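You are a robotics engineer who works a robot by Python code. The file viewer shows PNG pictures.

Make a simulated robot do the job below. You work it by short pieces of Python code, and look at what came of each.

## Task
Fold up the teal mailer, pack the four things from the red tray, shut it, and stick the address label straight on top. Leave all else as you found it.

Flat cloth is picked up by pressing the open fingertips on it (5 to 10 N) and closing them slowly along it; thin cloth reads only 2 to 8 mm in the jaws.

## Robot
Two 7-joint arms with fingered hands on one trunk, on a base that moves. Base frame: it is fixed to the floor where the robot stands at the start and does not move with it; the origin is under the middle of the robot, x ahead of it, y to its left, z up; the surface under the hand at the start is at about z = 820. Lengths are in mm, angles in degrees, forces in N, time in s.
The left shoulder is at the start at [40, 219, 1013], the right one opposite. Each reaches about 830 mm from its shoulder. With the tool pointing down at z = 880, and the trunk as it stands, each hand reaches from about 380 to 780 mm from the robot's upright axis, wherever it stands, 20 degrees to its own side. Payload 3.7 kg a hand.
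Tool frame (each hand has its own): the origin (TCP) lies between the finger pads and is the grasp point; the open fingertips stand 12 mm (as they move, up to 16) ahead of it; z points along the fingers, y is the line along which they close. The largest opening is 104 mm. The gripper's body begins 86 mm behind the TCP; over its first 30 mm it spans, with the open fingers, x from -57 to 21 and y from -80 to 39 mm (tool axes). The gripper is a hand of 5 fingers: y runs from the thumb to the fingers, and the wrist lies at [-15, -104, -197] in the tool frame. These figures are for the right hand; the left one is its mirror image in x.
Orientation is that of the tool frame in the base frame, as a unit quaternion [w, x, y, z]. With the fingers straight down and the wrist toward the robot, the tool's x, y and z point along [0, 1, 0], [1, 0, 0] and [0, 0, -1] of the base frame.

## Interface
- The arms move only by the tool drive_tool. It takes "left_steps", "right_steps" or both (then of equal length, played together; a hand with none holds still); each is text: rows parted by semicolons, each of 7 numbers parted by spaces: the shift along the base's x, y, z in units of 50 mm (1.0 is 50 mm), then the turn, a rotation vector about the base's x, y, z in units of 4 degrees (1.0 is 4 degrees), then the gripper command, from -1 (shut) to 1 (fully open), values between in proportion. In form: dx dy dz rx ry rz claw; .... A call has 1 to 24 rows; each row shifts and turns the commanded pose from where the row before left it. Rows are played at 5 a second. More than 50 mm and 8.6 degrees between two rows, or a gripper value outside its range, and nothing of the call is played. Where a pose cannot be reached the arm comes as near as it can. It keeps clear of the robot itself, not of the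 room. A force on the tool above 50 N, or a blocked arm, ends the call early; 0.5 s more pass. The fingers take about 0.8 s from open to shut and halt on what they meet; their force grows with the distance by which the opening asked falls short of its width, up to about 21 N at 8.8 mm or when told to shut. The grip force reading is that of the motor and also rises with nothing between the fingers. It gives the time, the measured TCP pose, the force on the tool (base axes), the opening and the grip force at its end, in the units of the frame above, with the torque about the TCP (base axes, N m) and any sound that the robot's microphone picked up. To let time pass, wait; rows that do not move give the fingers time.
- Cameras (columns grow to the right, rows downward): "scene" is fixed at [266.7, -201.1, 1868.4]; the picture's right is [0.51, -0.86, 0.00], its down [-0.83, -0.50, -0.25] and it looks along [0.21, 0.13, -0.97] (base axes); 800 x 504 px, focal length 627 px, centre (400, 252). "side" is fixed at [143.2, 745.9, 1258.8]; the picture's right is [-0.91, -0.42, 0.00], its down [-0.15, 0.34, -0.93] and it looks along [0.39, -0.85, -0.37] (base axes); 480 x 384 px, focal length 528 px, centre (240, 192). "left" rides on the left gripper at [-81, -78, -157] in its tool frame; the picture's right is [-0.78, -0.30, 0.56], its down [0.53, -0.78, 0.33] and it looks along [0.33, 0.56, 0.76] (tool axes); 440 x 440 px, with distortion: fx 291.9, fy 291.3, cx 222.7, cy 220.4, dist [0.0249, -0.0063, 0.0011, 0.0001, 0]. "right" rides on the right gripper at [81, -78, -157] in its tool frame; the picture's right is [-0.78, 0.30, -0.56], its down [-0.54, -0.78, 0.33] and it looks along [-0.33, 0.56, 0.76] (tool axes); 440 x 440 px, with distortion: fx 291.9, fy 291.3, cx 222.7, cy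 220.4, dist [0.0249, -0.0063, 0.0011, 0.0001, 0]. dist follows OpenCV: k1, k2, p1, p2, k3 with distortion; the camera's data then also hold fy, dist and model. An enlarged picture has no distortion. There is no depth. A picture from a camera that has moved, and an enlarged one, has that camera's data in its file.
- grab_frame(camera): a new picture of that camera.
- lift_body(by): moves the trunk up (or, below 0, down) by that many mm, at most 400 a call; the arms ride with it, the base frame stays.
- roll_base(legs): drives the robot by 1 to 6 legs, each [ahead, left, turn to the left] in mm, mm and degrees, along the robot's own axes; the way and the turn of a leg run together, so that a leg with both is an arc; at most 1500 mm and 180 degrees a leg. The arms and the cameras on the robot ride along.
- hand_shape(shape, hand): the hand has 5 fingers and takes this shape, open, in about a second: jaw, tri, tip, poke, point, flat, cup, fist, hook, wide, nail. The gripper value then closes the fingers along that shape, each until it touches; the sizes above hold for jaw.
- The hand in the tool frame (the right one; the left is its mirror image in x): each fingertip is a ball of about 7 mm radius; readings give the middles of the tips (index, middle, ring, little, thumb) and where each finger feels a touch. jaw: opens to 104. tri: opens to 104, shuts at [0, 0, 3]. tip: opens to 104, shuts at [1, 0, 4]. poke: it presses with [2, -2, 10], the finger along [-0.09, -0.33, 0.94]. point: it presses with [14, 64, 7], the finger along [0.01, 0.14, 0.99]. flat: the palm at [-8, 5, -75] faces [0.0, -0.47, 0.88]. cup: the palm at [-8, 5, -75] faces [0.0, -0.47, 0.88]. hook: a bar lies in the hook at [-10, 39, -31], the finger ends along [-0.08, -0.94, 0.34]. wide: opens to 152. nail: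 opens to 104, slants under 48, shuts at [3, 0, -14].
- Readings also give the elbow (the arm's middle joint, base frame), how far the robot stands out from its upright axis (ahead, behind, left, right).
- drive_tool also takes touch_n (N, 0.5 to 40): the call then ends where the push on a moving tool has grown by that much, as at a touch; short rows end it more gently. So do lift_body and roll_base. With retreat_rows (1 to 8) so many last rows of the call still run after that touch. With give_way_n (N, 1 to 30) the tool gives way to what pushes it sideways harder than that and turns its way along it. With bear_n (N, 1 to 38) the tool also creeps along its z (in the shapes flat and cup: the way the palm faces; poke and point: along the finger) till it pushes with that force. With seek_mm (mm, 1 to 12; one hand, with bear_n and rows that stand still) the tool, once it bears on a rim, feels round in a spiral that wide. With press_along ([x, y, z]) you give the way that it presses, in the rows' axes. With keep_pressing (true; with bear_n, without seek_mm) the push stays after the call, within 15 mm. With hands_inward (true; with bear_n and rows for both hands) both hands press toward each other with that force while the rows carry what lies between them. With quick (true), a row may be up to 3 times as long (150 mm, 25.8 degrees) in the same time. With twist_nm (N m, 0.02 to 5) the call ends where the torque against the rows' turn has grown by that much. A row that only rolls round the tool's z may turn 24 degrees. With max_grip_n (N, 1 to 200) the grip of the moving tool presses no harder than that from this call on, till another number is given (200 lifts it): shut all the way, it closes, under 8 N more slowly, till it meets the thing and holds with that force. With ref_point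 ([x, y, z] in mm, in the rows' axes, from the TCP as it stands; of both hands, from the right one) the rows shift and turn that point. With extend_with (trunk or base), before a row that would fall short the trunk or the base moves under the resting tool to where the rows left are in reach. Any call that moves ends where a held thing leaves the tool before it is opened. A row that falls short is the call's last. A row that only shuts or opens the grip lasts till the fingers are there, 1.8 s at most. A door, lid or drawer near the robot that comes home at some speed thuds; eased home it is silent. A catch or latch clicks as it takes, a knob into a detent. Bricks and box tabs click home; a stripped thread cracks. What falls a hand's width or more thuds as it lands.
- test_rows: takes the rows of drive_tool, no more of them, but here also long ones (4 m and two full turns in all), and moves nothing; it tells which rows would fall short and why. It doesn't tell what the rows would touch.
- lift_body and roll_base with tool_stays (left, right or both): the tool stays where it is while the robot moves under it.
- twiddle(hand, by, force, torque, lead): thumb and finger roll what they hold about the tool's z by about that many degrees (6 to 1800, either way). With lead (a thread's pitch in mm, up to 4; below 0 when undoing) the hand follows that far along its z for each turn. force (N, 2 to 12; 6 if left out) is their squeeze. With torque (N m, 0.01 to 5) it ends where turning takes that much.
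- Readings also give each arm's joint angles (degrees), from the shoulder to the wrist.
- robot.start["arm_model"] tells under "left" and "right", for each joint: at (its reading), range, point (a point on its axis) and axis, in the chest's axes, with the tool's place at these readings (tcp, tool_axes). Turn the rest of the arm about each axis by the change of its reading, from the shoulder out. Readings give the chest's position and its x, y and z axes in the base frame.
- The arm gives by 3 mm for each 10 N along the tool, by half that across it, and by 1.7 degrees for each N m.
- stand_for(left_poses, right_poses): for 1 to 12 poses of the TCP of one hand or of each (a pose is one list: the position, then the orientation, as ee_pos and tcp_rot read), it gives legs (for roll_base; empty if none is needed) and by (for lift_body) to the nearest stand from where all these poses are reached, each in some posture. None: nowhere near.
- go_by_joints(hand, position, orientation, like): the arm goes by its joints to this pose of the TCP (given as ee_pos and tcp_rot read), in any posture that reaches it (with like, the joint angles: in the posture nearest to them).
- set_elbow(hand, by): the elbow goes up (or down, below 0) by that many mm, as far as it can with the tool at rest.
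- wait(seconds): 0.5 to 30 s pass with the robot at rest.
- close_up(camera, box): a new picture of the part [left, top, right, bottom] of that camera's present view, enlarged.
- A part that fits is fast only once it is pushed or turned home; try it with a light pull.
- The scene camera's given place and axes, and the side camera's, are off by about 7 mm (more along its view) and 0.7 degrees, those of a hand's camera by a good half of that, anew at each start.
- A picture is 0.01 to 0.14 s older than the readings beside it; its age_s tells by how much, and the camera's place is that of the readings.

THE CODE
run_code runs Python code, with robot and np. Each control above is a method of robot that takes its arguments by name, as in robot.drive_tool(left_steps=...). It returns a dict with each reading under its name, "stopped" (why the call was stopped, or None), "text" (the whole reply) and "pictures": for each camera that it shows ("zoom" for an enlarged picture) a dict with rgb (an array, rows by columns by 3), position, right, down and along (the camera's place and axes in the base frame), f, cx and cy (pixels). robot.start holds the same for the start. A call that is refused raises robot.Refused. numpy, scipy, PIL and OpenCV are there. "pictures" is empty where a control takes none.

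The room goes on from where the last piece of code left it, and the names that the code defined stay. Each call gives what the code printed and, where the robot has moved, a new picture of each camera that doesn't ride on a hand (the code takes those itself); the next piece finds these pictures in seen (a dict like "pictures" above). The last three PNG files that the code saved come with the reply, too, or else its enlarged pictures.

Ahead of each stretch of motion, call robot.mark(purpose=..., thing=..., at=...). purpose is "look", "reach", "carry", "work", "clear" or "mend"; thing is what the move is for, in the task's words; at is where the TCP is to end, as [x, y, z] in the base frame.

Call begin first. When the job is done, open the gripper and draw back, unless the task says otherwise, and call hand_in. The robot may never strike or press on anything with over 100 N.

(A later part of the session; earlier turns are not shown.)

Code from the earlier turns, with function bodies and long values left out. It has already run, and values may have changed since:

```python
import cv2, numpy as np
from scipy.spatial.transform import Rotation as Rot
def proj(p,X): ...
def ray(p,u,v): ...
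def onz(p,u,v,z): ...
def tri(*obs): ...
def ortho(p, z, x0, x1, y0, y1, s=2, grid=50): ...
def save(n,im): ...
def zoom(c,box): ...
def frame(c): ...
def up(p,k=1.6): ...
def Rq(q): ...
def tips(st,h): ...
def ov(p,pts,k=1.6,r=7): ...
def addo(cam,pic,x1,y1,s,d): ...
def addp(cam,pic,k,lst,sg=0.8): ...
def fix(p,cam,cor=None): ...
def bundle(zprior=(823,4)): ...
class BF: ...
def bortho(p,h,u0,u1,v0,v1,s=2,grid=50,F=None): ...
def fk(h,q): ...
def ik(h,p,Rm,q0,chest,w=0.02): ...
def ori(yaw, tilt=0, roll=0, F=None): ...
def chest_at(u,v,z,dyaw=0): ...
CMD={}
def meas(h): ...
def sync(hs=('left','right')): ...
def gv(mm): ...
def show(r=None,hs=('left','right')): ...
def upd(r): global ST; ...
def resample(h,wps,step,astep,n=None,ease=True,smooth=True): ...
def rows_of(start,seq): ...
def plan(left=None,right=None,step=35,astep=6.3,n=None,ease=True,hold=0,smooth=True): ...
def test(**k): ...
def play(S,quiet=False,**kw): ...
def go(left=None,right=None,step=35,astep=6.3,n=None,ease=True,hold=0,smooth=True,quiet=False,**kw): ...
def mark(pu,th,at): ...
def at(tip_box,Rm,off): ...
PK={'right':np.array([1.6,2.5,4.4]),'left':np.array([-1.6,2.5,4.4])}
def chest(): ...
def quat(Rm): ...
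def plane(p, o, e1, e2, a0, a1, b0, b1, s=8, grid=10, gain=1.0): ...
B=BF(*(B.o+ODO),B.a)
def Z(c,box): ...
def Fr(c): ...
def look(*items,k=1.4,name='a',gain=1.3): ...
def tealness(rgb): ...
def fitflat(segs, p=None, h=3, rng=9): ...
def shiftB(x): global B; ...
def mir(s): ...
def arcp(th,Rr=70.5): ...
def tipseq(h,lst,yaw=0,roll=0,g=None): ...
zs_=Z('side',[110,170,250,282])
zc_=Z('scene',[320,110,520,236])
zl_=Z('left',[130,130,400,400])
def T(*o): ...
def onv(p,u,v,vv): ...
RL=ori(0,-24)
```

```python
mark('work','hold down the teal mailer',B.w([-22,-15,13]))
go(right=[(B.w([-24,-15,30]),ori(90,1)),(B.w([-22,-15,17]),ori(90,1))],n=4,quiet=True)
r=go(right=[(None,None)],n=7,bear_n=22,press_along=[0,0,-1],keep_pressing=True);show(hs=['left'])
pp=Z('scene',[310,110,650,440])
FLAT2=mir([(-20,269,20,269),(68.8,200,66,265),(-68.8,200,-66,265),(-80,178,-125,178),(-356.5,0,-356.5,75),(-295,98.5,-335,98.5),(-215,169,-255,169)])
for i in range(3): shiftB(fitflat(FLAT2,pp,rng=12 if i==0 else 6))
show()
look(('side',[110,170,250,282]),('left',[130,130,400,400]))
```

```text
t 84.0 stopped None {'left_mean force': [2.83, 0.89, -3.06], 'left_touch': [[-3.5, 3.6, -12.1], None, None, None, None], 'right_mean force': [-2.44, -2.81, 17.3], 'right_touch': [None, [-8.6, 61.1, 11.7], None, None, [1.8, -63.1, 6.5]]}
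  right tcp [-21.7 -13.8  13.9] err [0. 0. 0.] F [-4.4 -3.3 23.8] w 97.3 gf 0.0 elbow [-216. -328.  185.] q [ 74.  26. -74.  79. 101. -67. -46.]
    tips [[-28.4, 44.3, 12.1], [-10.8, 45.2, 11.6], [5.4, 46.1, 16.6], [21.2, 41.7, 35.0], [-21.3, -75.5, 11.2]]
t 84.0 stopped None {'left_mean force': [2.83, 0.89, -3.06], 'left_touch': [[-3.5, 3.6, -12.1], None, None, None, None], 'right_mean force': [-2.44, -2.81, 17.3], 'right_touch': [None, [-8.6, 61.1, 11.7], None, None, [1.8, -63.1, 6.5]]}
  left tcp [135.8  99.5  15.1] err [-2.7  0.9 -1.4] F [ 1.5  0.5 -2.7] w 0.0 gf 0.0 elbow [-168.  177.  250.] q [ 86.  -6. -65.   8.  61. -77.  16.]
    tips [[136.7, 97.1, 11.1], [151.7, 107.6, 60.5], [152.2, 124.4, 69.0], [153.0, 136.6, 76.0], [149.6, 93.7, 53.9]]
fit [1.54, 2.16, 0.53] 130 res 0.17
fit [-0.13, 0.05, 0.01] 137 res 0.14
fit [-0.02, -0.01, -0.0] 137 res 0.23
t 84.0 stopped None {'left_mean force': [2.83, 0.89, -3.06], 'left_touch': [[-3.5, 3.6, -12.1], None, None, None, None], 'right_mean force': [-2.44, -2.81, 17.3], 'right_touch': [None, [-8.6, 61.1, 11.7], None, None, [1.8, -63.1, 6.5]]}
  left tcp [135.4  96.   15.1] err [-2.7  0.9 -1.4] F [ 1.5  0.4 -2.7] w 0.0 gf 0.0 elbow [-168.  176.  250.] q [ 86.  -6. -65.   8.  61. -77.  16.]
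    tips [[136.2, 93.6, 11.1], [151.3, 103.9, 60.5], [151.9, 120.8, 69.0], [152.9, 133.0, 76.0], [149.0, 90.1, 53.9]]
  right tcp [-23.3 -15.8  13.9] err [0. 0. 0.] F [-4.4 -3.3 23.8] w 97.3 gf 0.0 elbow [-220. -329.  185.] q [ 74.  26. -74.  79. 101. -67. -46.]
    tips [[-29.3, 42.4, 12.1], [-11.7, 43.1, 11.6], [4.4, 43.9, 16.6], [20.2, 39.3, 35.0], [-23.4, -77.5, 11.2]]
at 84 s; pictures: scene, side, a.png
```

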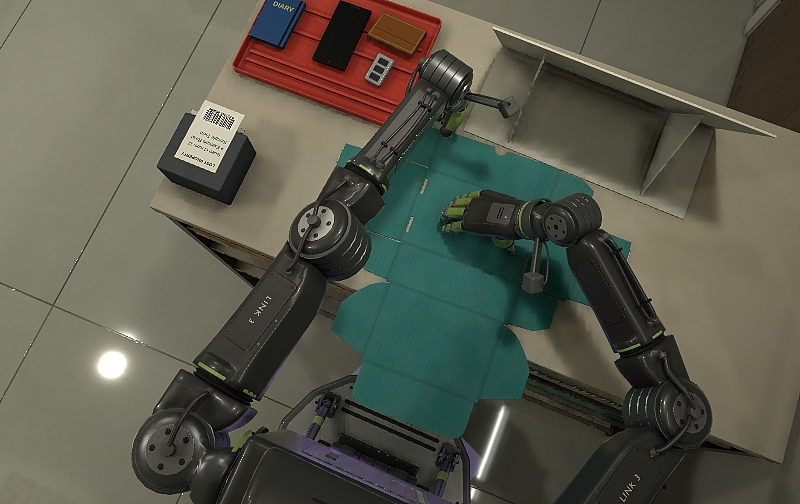

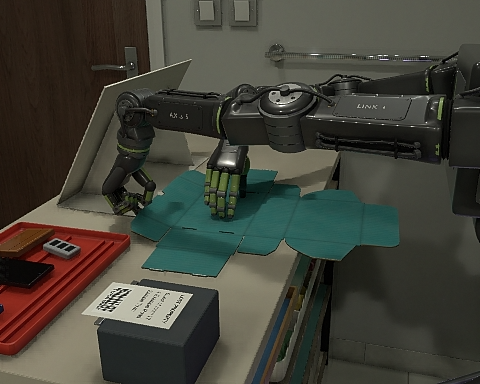

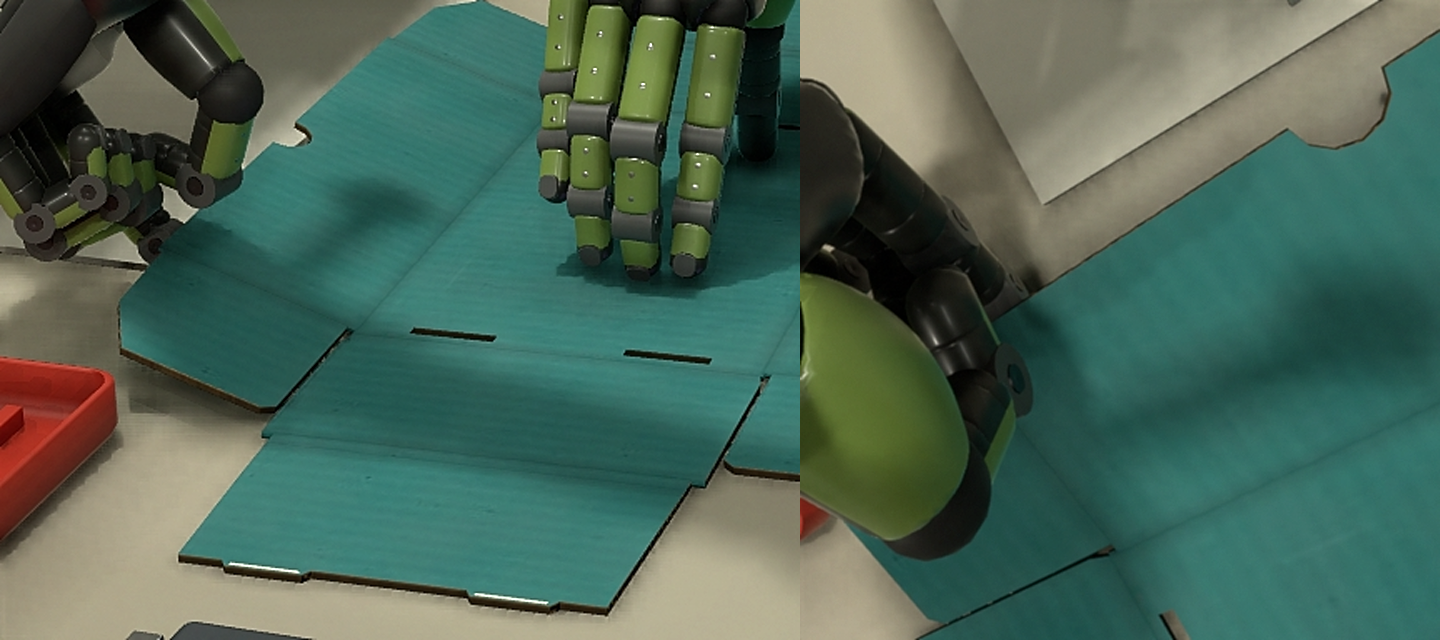

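```python
sync(['left'])
def fw(th,r=66,v=95): 
    t=np.radians(th);return (71.7+r*np.cos(t)+8.5*np.sin(t),v,1.5+r*np.sin(t)-8.5*np.cos(t))
lst=[(fw(th,r_),tl) for th,r_,tl in((20,64,-24),(28,64,-24),(38,64.5,-24),(50,65,-23),(62,65,-21),(74,65,-18),(86,65,-15),(97,65,-12),(106,65,-9),(112,65,-7),(115,65,-6),(115,65,-6),(115,65,-6),(115,65,-6))]
mark('work','front wall of the teal mailer',B.w(fw(115)))
r=play(tipseq('left',lst));show(hs=['right'])
look(('side',[110,150,270,278]),('left',[130,130,440,440]))
```

```text
t 87.5 stopped None {'left_mean force': [3.22, 0.79, 0.04], 'left_touch': [[-2.9, -6.9, 4.9], None, None, None, None], 'right_mean force': [-0.72, -3.6, 20.89], 'right_touch': [None, [-8.7, 64.2, 11.4], None, None, [2.3, -63.9, 6.7]]}
  left tcp [49.5 95.8 70.7] err [-0.4 -0.8  2.1] F [ 2.5  0.6 -0.3] w 0.0 gf 0.1 elbow [-186.  356.  201.] q [ 77.  26. -68.  89.  51. -89.  58.]
    tips [[46.9, 92.9, 69.2], [50.4, 104.1, 118.7], [48.3, 121.1, 126.9], [47.0, 133.3, 133.7], [50.3, 90.2, 111.8]]
t 87.5 stopped None {'left_mean force': [3.22, 0.79, 0.04], 'left_touch': [[-2.9, -6.9, 4.9], None, None, None, None], 'right_mean force': [-0.72, -3.6, 20.89], 'right_touch': [None, [-8.7, 64.2, 11.4], None, None, [2.3, -63.9, 6.7]]}
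  right tcp [-22.  -15.4  13.5] err [ 1.3  0.5 -0.4] F [-2.3 -3.  21.7] w 96.7 gf 0.1 elbow [-221. -327.  187.] q [ 74.  26. -74.  79. 101. -67. -46.]
    tips [[-27.9, 42.9, 11.4], [-10.1, 45.8, 12.7], [5.9, 44.3, 15.8], [21.7, 39.8, 34.3], [-22.7, -74.5, 10.3]]
at 88 s; pictures: scene, side, a.png
```

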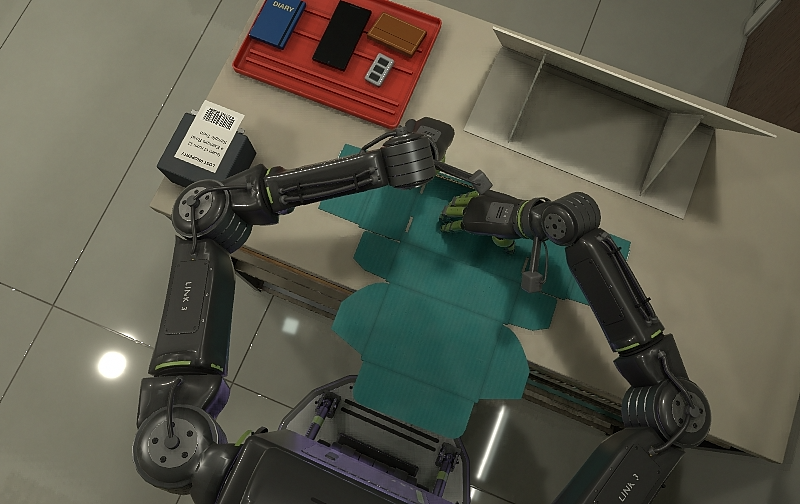

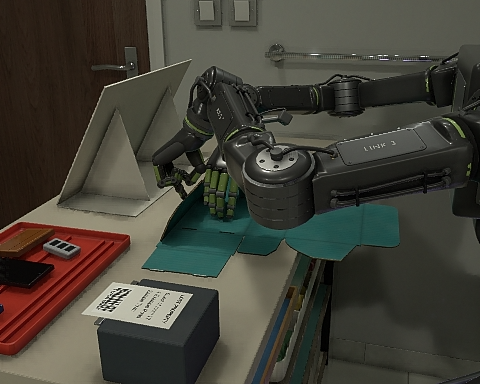

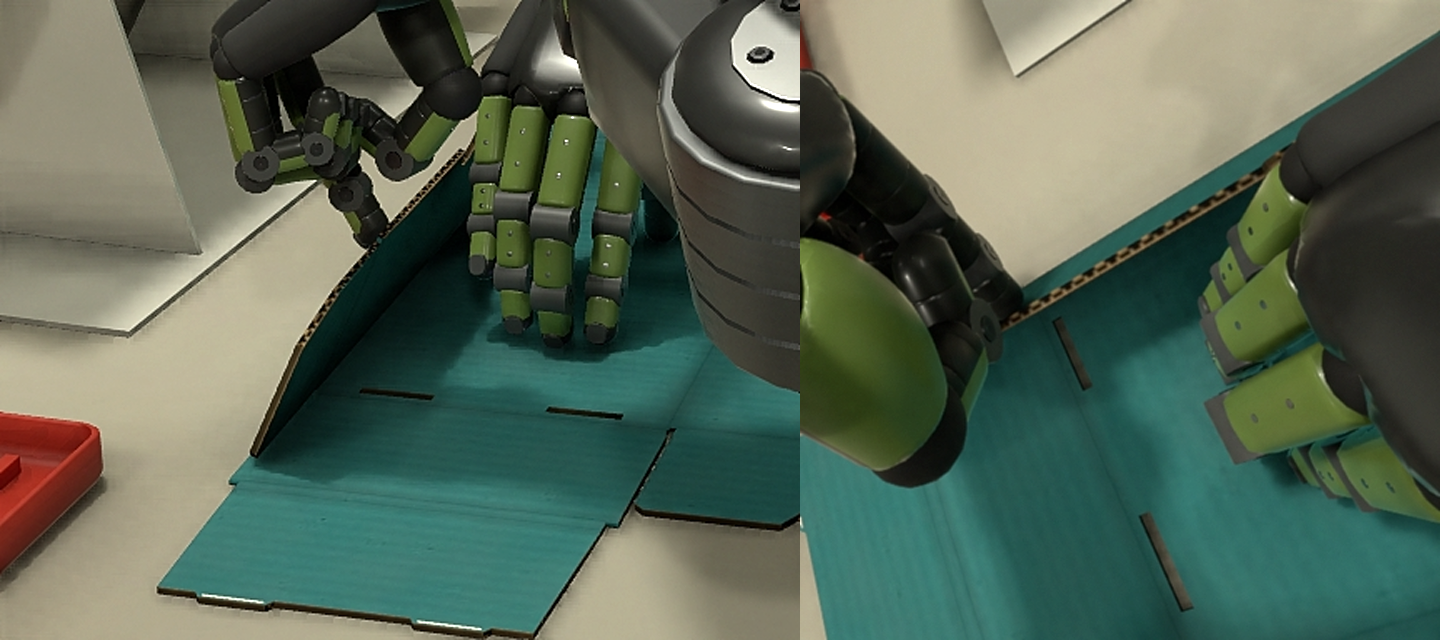

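```python
mark('clear','front wall of the teal mailer',B.w([112,105,62]))
go(left=[(at([80,96,67],ori(0,-3),PK['left']),ori(0,-3)),(at([112,105,62],ori(0,0),PK['left']),ori(0,0))],n=5,hold=1)
zs_=Z('side',[120,160,230,248]);zl_=Z('left',[150,100,440,390])
save('a',plane(zs_,[0,110.7,0],[1,0,0],[0,0,1],20,150,-10,100,7,10,1.5));save('b',up(zl_,1.6))
```

```text
t 90.2 stopped None {'left_touch': [[-3.3, -11.9, -2.9], None, None, None, None], 'right_touch': [None, [-9.0, 61.9, 11.1], None, None, [2.1, -64.8, 7.1]]}
  left tcp [113.7 105.9  67.1] err [ 4.2 -0.7  0.7] F [ 0.1  0.1 -0.3] w 0.0 gf 0.0 elbow [-177.  338.  205.] q [ 77.  24. -69.  78.  46. -80.  52.]
    tips [[109.0, 102.2, 66.9], [109.6, 114.2, 115.0], [106.7, 131.1, 122.9], [104.7, 143.3, 129.5], [110.3, 100.2, 108.1]]
at 90 s; pictures: scene, side, a.png, b.png
```

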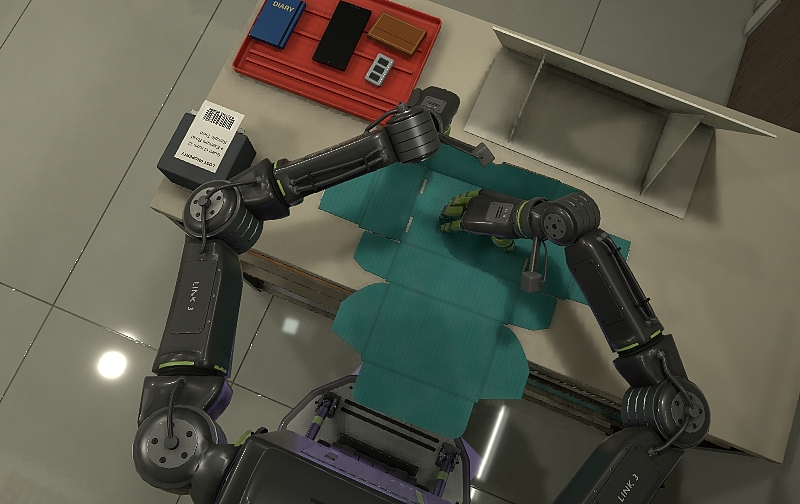

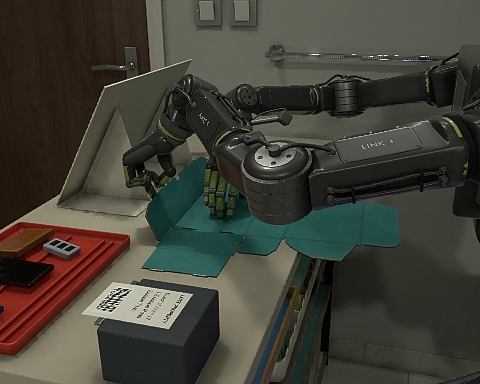

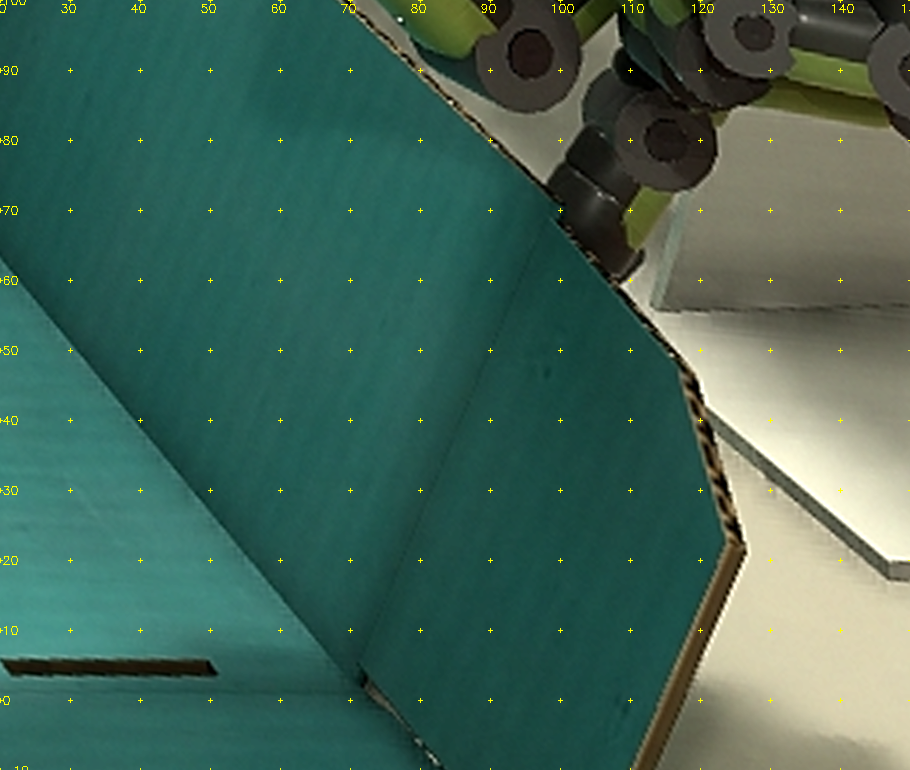

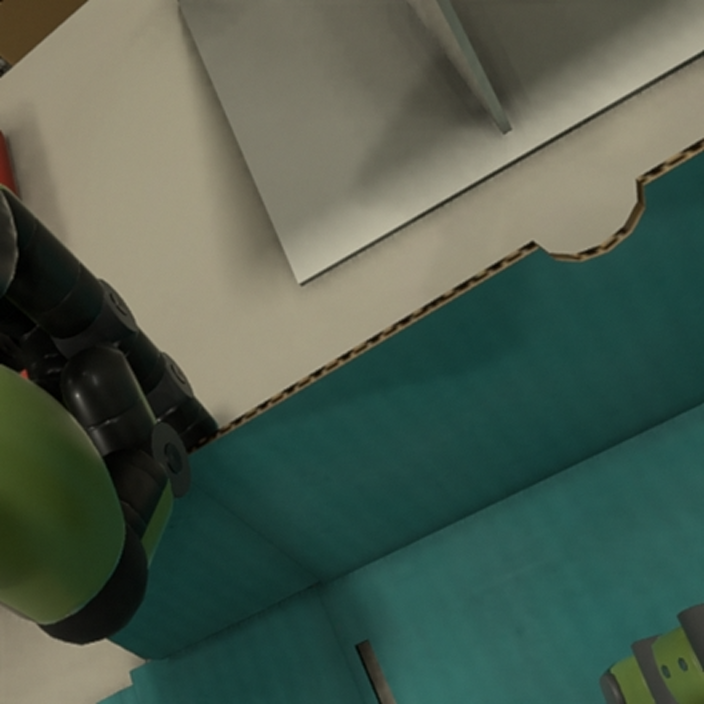

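```python
sync(['left'])
def ear(e,th,s=46,q=52,su=1,sv=1,off=8.5):
    e=np.radians(e);t=np.radians(th)
    vv=110.7+s*np.cos(e)+off*np.sin(e);n=s*np.sin(e)-off*np.cos(e)
    return (su*(71.7+q*np.cos(t)-n*np.sin(t)),sv*vv,1.5+q*np.sin(t)+n*np.cos(t))
R_=ori(0,0);PKL=np.array([-2.5,0,3])
wp=[(118,135,55),ear(-8,67),ear(12,80),ear(35,81),ear(60,79),ear(85,75),ear(108,71),ear(130,67)]
print(np.round(wp))
mark('work','left front ear of the teal mailer',B.w(wp[-1]))
r=go(left=[(at(w,R_,PKL),R_) for w in wp],step=20,hold=3)
look(('side',[120,150,260,262]),('left',[100,130,410,440]))
```

```text
[[118. 135.  55.]
 [106. 155.  44.]
 [ 79. 157.  53.]
 [ 61. 153.  56.]
 [ 47. 141.  59.]
 [ 42. 123.  63.]
 [ 45. 105.  66.]
 [ 55.  88.  65.]]
t 93.7 stopped None {'left_mean force': [-0.09, 0.49, -0.19], 'left_touch': [[-9.1, 10.3, -14.1], None, None, None, None], 'right_mean force': [-1.27, -1.29, 21.72], 'right_touch': [None, [-9.5, 62.6, 11.9], None, None, [2.9, -64.5, 6.7]]}
  left tcp [51.9 88.9 67.9] err [-2.6 -1.2 -0.4] F [0.1 0.7 0.9] w 0.0 gf 0.1 elbow [-189.  354.  201.] q [ 76.  27. -70.  93.  45. -88.  62.]
    tips [[52.2, 86.4, 65.3], [48.1, 96.9, 115.8], [45.1, 113.8, 123.9], [43.2, 125.9, 130.6], [48.7, 83.0, 108.9]]
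at 94 s; pictures: scene, side, a.png
```

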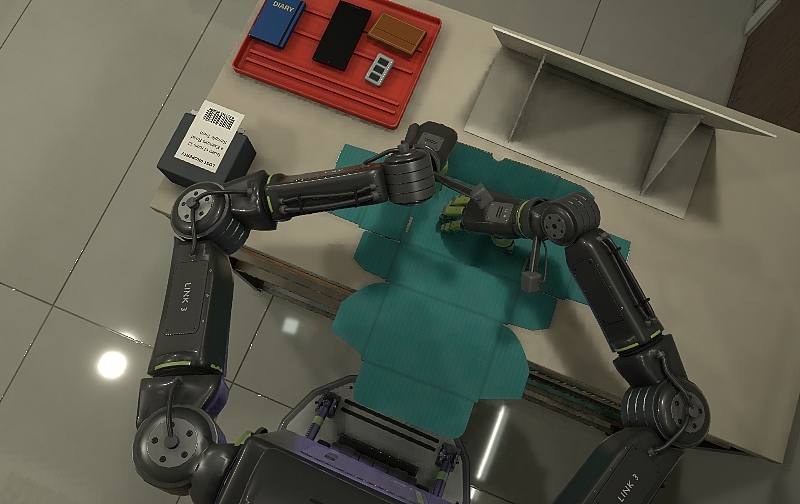

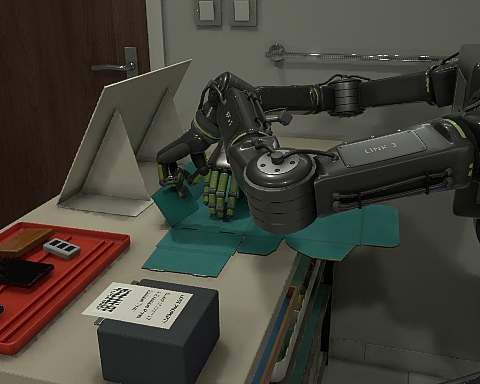

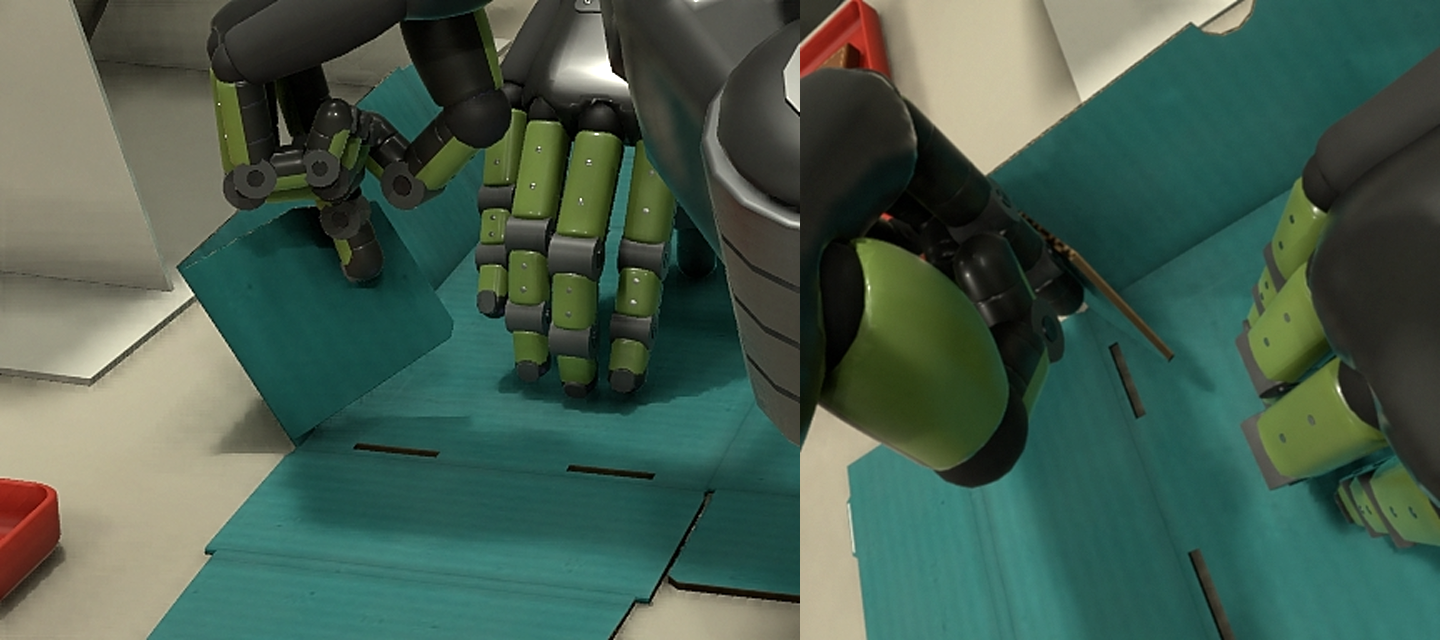

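```python
RW=ori(90,-56);RH=ori(90,2,12)
Lw=[(at((50,120,66),R_,PKL),R_),(at((50,160,72),ori(10,-5),PKL),ori(10,-5)),(at((-70,215,85),ori(50,-30),PKL),ori(50,-30)),(at((-215,200,45),ori(85,-52),PKL),ori(85,-52)),(at((-236,188,-8),RW,PKL),RW)]
Rw=[(B.w([-20,-20,38]),ori(90,0)),(B.w([0,-90,42]),ori(90,1,6)),(B.w([20,-147,28]),RH)]
r=test(left=Lw,right=Rw)
if not any('short' in k for k in r):
    mark('reach','lid of the teal mailer',Lw[-1][0])
    go(left=Lw,right=Rw,hold=1)
    look(('side',[120,150,260,262]),('scene',[380,110,600,330]))
```

```text
23 rows: every row is in reach
left fingertips at the last pose, as now bent (base frame): [[333.0, -20.0, 814.0], [314.0, 17.0, 842.0], [298.0, 19.0, 849.0], [285.0, 21.0, 854.0], [330.0, 15.0, 838.0]]
right fingertips at the last pose, as now bent (base frame): [[629.0, -249.0, 832.0], [645.0, -245.0, 828.0], [662.0, -241.0, 828.0], [681.0, -241.0, 843.0], [655.0, -364.0, 832.0]]
t 101.2 stopped None {'right_touch': [None, [-15.1, 63.9, 11.6], None, None, None]}
  left tcp [-240.7  192.4   -6.9] err [-2.2  1.9 -0.6] F [ 0.4 -0.6  0.2] w 0.0 gf 0.0 elbow [-397.  547.  230.] q [ 60.  80. -78. 141.  83. -66. 151.]
    tips [[-238.2, 190.4, -8.6], [-248.5, 229.9, 23.2], [-265.3, 234.9, 30.2], [-277.5, 239.4, 35.7], [-234.6, 224.5, 18.7]]
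  right tcp [  20.  -146.5   17.3] err [ -0.    0.5 -10.7] F [-0.7  0.1  2.3] w 98.8 gf 0.0 elbow [-211. -317.  205.] q [ 77.  24. -69.  45. 111. -91. -69.]
    tips [[13.1, -88.4, 16.5], [29.1, -85.1, 12.5], [47.0, -86.6, 13.4], [66.5, -90.9, 28.0], [18.5, -207.1, 14.1]]
at 101 s; pictures: scene, side, a.png
```

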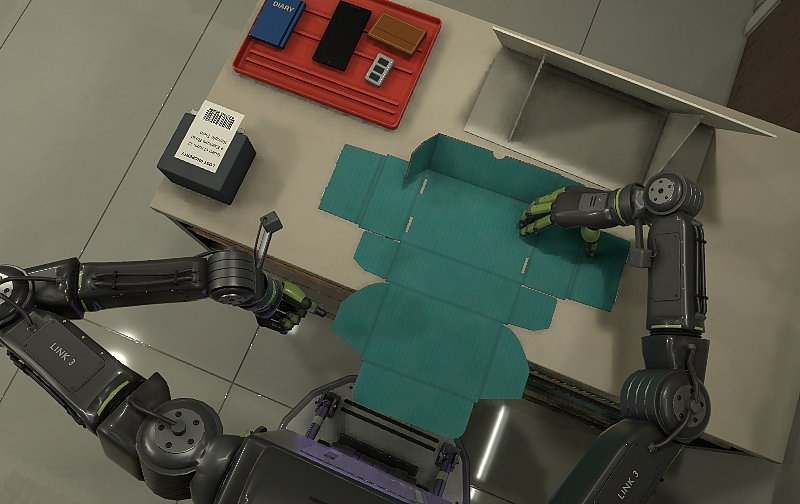

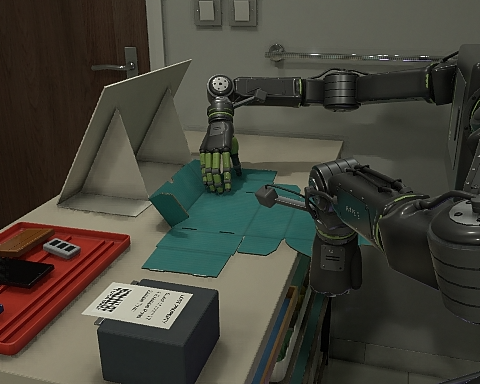

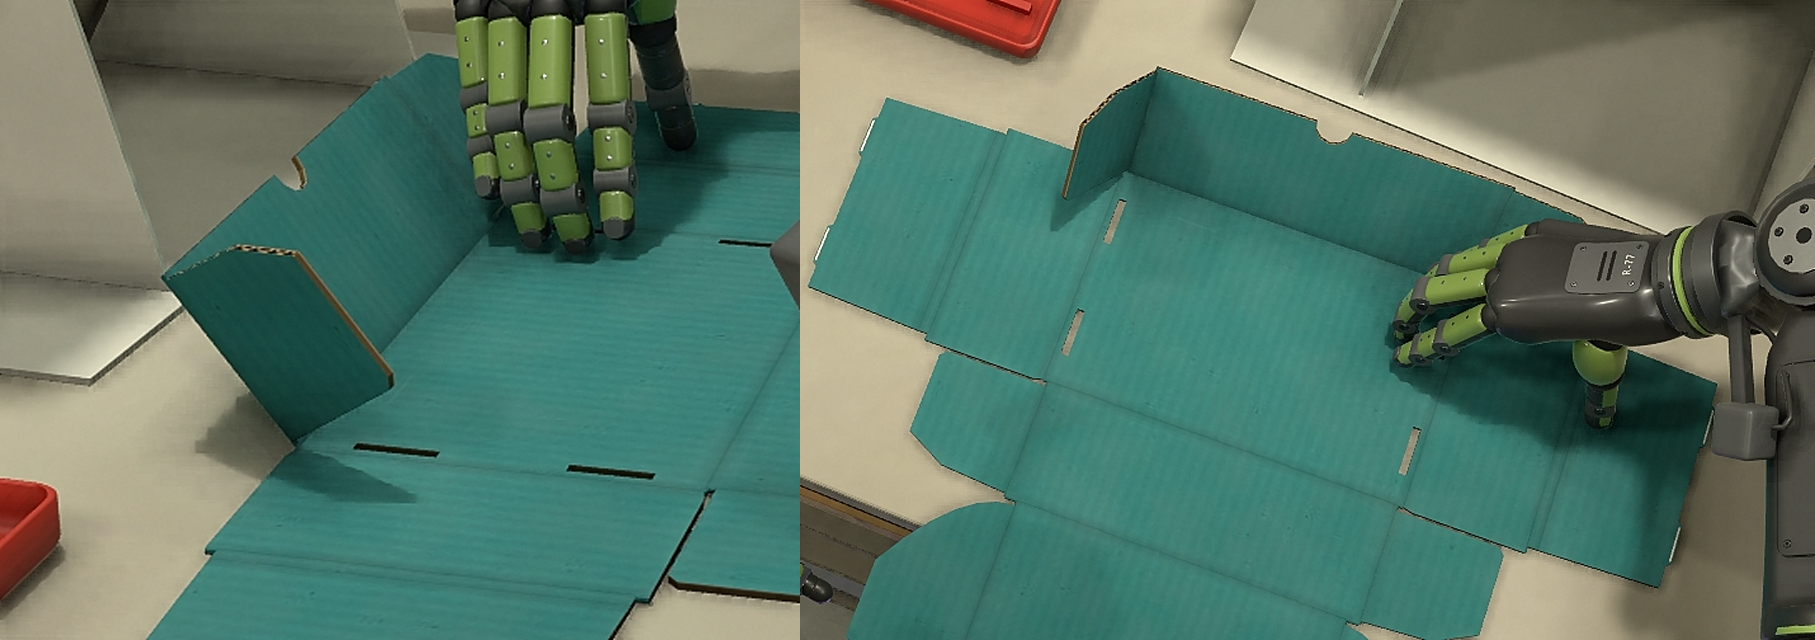

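```python
def Tm(p,ax,ang):
    M=np.eye(4);Rr=Rot.from_rotvec(np.array(ax,float)*np.radians(ang)).as_matrix();M[:3,:3]=Rr;M[:3,3]=np.array(p,float)-Rr@np.array(p,float);return M
def model(A):
    g=lambda k:A.get(k,0);P={};I=Tm([-71.7,0,0],[0,-1,0],g('pitch'));z=1.5
    def add(n,M,poly): P[n]=(M@np.c_[np.array(poly,float),np.full(len(poly),z),np.ones(len(poly))].T).T[:,:3]
    add('base',I,[(71.7,113.8),(71.7,-113.8),(-71.7,-113.8),(-71.7,113.8)])
    for su,nm in((1,'f'),(-1,'b')):
        W=I@Tm([su*71.7,0,z],[0,-su,0],g(nm));add(nm,W,[(su*71.7,110.7),(su*147,110.7),(su*147,-110.7),(su*71.7,-110.7)])
        for sv,s_ in((1,'l'),(-1,'r')):
            E=W@Tm([0,sv*110.7,z],[sv,0,0],g(nm+s_));add(nm+s_,E,[(su*a_,sv*b_) for a_,b_ in((75,110.7),(145,110.7),(142,153),(129,178),(79,178),(75,174))])
    L=W@Tm([-147.3,0,z],[0,1,0],g('lid'));add('lid',L,[(-147.3,102.6),(-287.5,102.6),(-287.5,-102.6),(-147.3,-102.6)])
    add('tuck',L@Tm([-287.5,0,z],[0,1,0],g('tuck')),[(-287.5,98.5),(-338,98),(-351,92),(-356.5,79),(-356.5,-79),(-351,-92),(-338,-98),(-287.5,-98.5)])
    for sv,s_ in((1,'l'),(-1,'r')):
        add('w'+s_,L@Tm([0,sv*102.6,z],[sv,0,0],g('w'+s_)),[(a_,sv*b_) for a_,b_ in((-150,102.6),(-152,116),(-160,132),(-180,151),(-211,169),(-258,169),(-281,102.6))])
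        O=I@Tm([0,sv*113.8,z],[sv,0,0],g('o'+s_));add('o'+s_,O,[(73,sv*113.8),(73,sv*189.3),(-73,sv*189.3),(-73,sv*113.8)])
        N=O@Tm([0,sv*189.3,z],[sv,0,0],g('s'+s_))@Tm([0,sv*196,z],[sv,0,0],g('i'+s_));add('i'+s_,N,[(69,sv*196),(66,sv*269),(-66,sv*269),(-69,sv*196)])
    return P
def draw(p,A,k=1.6,only=None):
    im=up(p,k).copy()
    for n,X in model(A).items():
        if only and n not in only: continue
        cv2.polylines(im,[((proj(p,B.w(X))+.0)*k).round().astype(np.int32)],True,(255,60,255),1,cv2.LINE_AA)
    return im
zs_=Z('side',[120,150,260,262]);zc_=Z('scene',[380,110,600,330])
k1=640/384;k2=640/504
c1=T((zs_,k1,163,275),(zc_,k2,1158-800,68));c2=T((zs_,k1,392,376),(zc_,k2,1066-800,193));c3=T((zs_,k1,302,252),(zc_,k2,1079-800,124))
print(c1,c2,c3,np.degrees(np.arctan2(c1[0][2]-1.5,c1[0][0]-71.7)),np.degrees(np.arccos((c2[0][1]-110.7)/67.3)))
AN=dict(f=51,fl=65)
save('a',np.hstack([draw(zs_,AN,k1),draw(zc_,AN,k2)[:640]]))
```

```text
(array([116.2, 111.1,  61.5]), [0.1, 0.1]) (array([ 27.3, 136.8,  44.9]), [1.7, 1.7]) (array([ 54.6, 139.6,  86.9]), [1.3, 1.3]) 53.43690413140591 67.18134288896495
at 101 s; pictures: a.png
```

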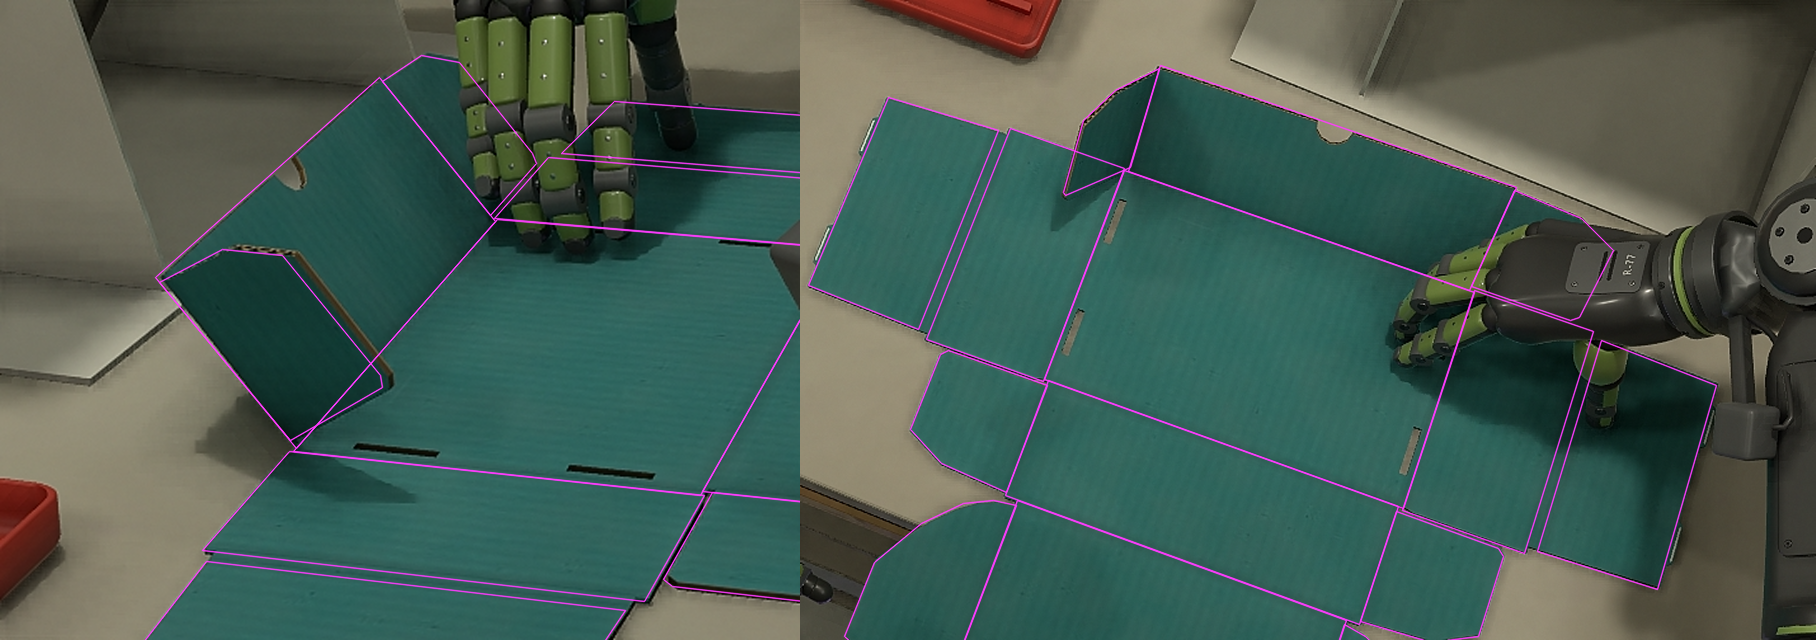

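```python
sync()
mark('work','hold down the teal mailer',B.w([20,-147,15]))
r=go(right=[(None,None)],n=5,bear_n=18,press_along=[0,0,-1],keep_pressing=True)
def lp(a,v=157,r=162): return (-71.7-r*np.cos(np.radians(a)),v,1.5+r*np.sin(np.radians(a)))
def LW(lst): return [(at(p_,ori(90,t),PKL),ori(90,t)) for p_,t in lst]
w1=LW([((-234,170,-13),-56),((-234,157,-12),-56)])
w2=LW([(lp(a),t) for a,t in((2,-56),(10,-56),(20,-56),(35,-56),(50,-56),(65,-56),(80,-54),(95,-48),(108,-38),(120,-28))])
r=test(left=w1+w2)
if not any('short' in k for k in r):
    mark('work','lid and back wall of the teal mailer',w2[-1][0])
    go(left=w1+w2[:3],step=16,hold=2)
    look(('side',[200,130,410,298]),('scene',[300,180,540,420]))
```

```text
t 102.7 stopped None {'left_mean force': [0.1, 0.14, -0.15], 'right_mean force': [-0.75, -0.19, 13.64], 'right_touch': [None, [-13.9, 63.5, 11.4], None, None, [-2.2, -61.7, 7.7]]}
  right tcp [  19.4 -144.7   16.3] err [0. 0. 0.] F [-1.3 -0.3 17.7] w 96.9 gf 0.1 elbow [-212. -317.  197.] q [ 76.  24. -69.  44. 111. -91. -70.]
    tips [[12.5, -86.5, 16.5], [28.9, -84.4, 13.6], [46.5, -84.7, 13.7], [65.8, -89.3, 28.3], [19.4, -204.5, 13.3]]
16 rows: every row is in reach
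left fingertips at the last pose, as now bent (base frame): [[581.0, -9.0, 961.0], [567.0, 9.0, 1008.0], [551.0, 7.0, 1015.0], [539.0, 6.0, 1023.0], [582.0, 9.0, 1001.0]]
t 105.5 stopped None {'left_mean force': [-0.03, 0.16, -1.61], 'left_touch': [[-3.6, -1.3, -2.2], None, None, None, None], 'right_mean force': [-3.13, -0.34, 18.98], 'right_touch': [None, [-14.7, 62.0, 10.9], None, None, [-5.3, -63.7, 8.8]]}
  left tcp [-229.8  159.6   60.2] err [-3.4  0.1  1.6] F [ 0.7 -0.8 -2.4] w 0.0 gf 0.0 elbow [-352.  536.  228.] q [ 70.  72. -69. 142.  94. -78. 161.]
    tips [[-227.7, 157.6, 56.9], [-238.0, 197.1, 90.2], [-254.9, 202.1, 97.2], [-267.1, 206.5, 102.6], [-224.1, 191.8, 85.8]]
at 106 s; pictures: scene, side, a.png
```

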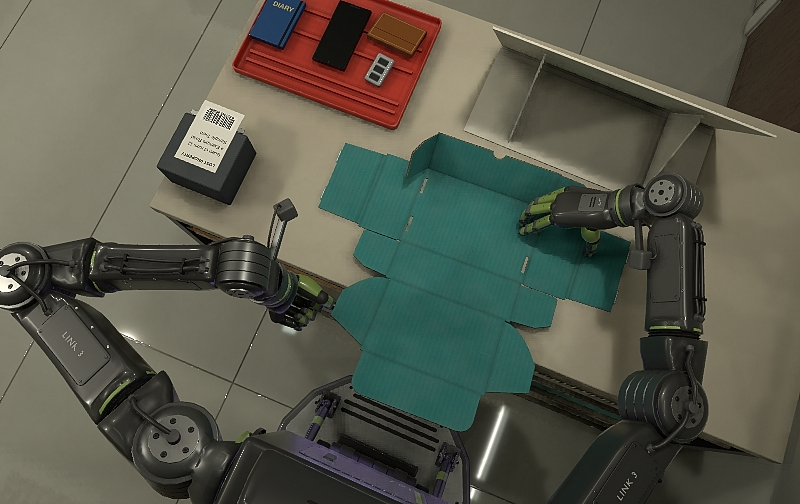

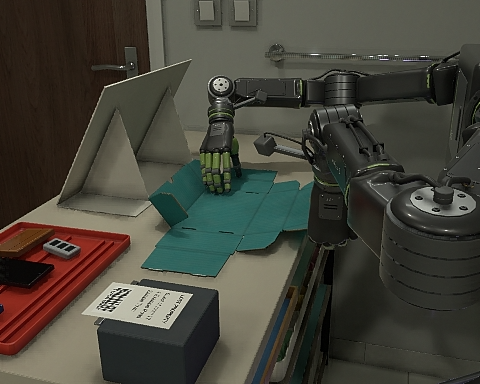

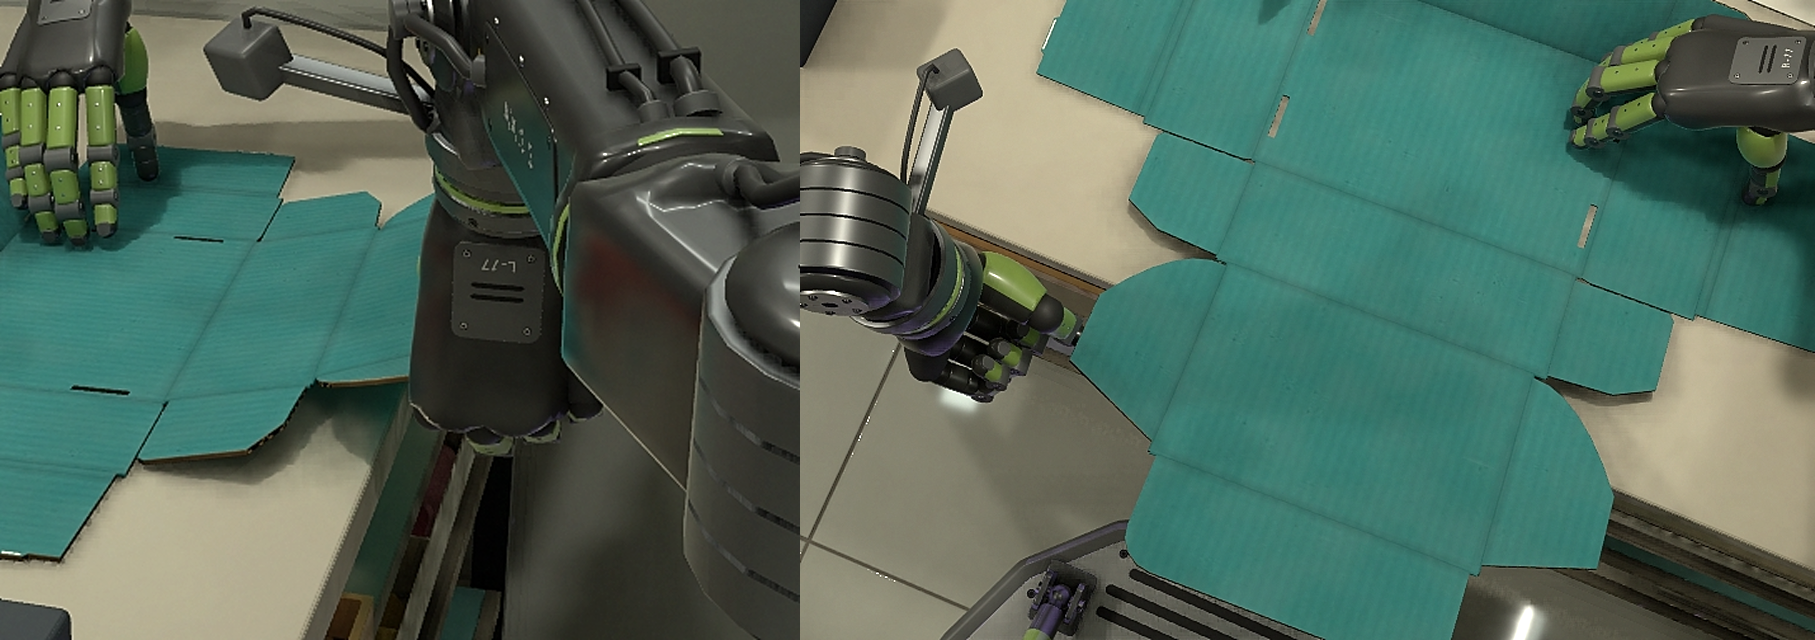

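```python
sync(['left'])
r=test(left=w2[3:])
if not any('short' in k for k in r):
    go(left=w2[3:],step=28,hold=2);show(hs=['right'])
    zs_=Z('side',[110,60,350,280]);zc_=Z('scene',[340,90,640,330])
    AN.update(b=116,lid=7,wl=5)
    save('a',np.hstack([draw(zs_,AN,k1),draw(zc_,AN,k2)[:640]]))
```

```text
12 rows: every row is in reach
left fingertips at the last pose, as now bent (base frame): [[585.0, -9.0, 959.0], [570.0, 9.0, 1006.0], [554.0, 7.0, 1014.0], [542.0, 7.0, 1021.0], [585.0, 10.0, 1000.0]]
t 112.1 stopped None {'left_mean force': [-0.7, 0.35, 0.91], 'left_touch': [[-5.8, 1.8, 8.3], None, None, None, None], 'right_mean force': [0.42, 2.85, 17.86], 'right_touch': [None, [-15.1, 61.2, 12.2], None, None, [-6.0, -60.2, 8.3]]}
  left tcp [  9.5 155.6 143.3] err [ 2.7 -2.8 -1.1] F [-0.8  1.3  0.6] w 0.0 gf 0.2 elbow [-195.  375.  328.] q [ 104.   31.  -92.   81.   95. -104.  142.]
    tips [[11.6, 155.9, 138.6], [1.3, 174.5, 187.5], [-15.6, 175.7, 195.9], [-27.8, 177.1, 202.7], [15.2, 171.8, 181.1]]
t 112.1 stopped None {'left_mean force': [-0.7, 0.35, 0.91], 'left_touch': [[-5.8, 1.8, 8.3], None, None, None, None], 'right_mean force': [0.42, 2.85, 17.86], 'right_touch': [None, [-15.1, 61.2, 12.2], None, None, [-6.0, -60.2, 8.3]]}
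  right tcp [  21.7 -143.9   16.7] err [2.3 0.8 0.4] F [ 1.9  2.2 19.1] w 95.7 gf 0.0 elbow [-211. -319.  202.] q [ 76.  24. -69.  44. 111. -90. -70.]
    tips [[15.1, -85.7, 16.6], [31.2, -84.6, 12.9], [49.1, -84.0, 13.9], [68.4, -88.6, 28.6], [20.9, -199.1, 12.9]]
at 112 s; pictures: scene, side, a.png
```

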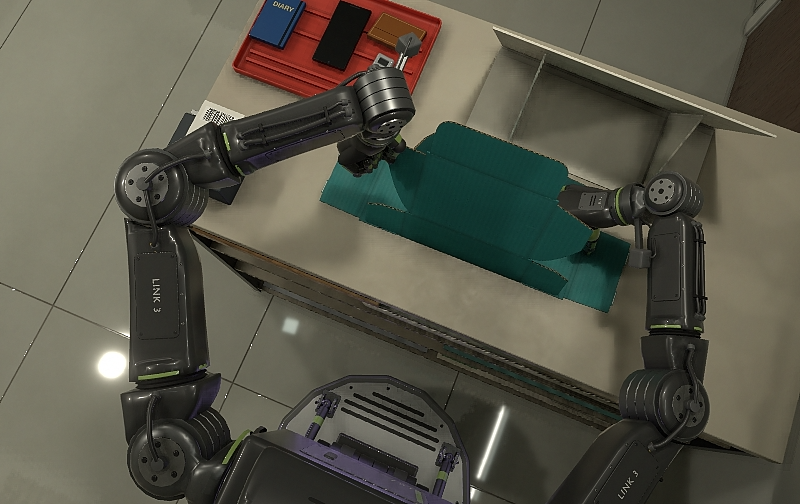

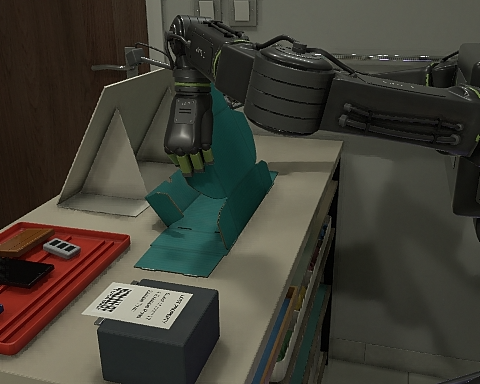

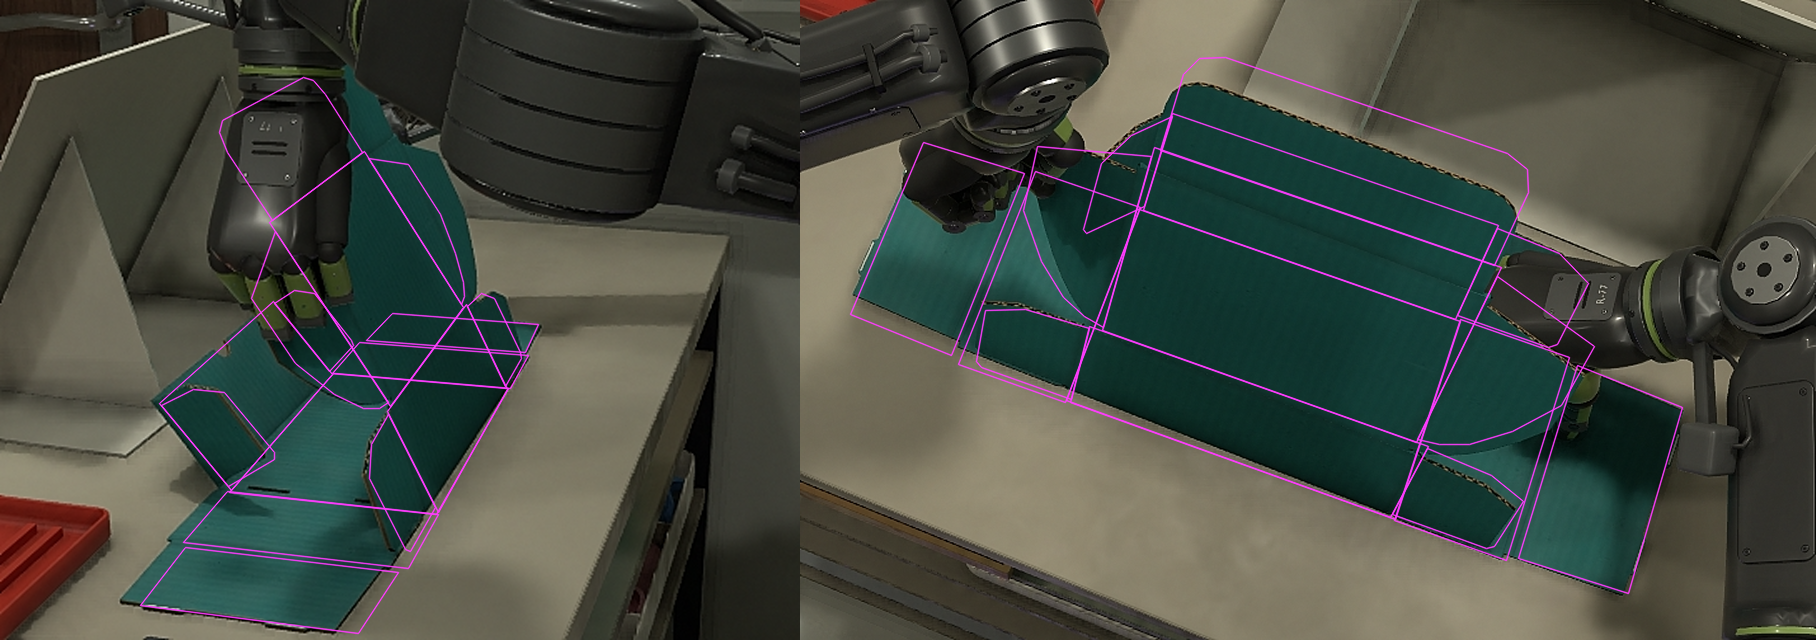

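```python
zs_=Z('side',[120,70,360,290]);zc_=Z('scene',[310,105,640,325]);zl_=Z('left',[0,0,440,440])
save('a',np.clip(up(zs_,2.4)*1.3,0,255));save('b',np.clip(up(zc_,1.8)*1.3,0,255));save('c',np.clip(up(zl_,1.8)*1.3,0,255))
```

```text
at 114 s; pictures: a.png, b.png, c.png
```

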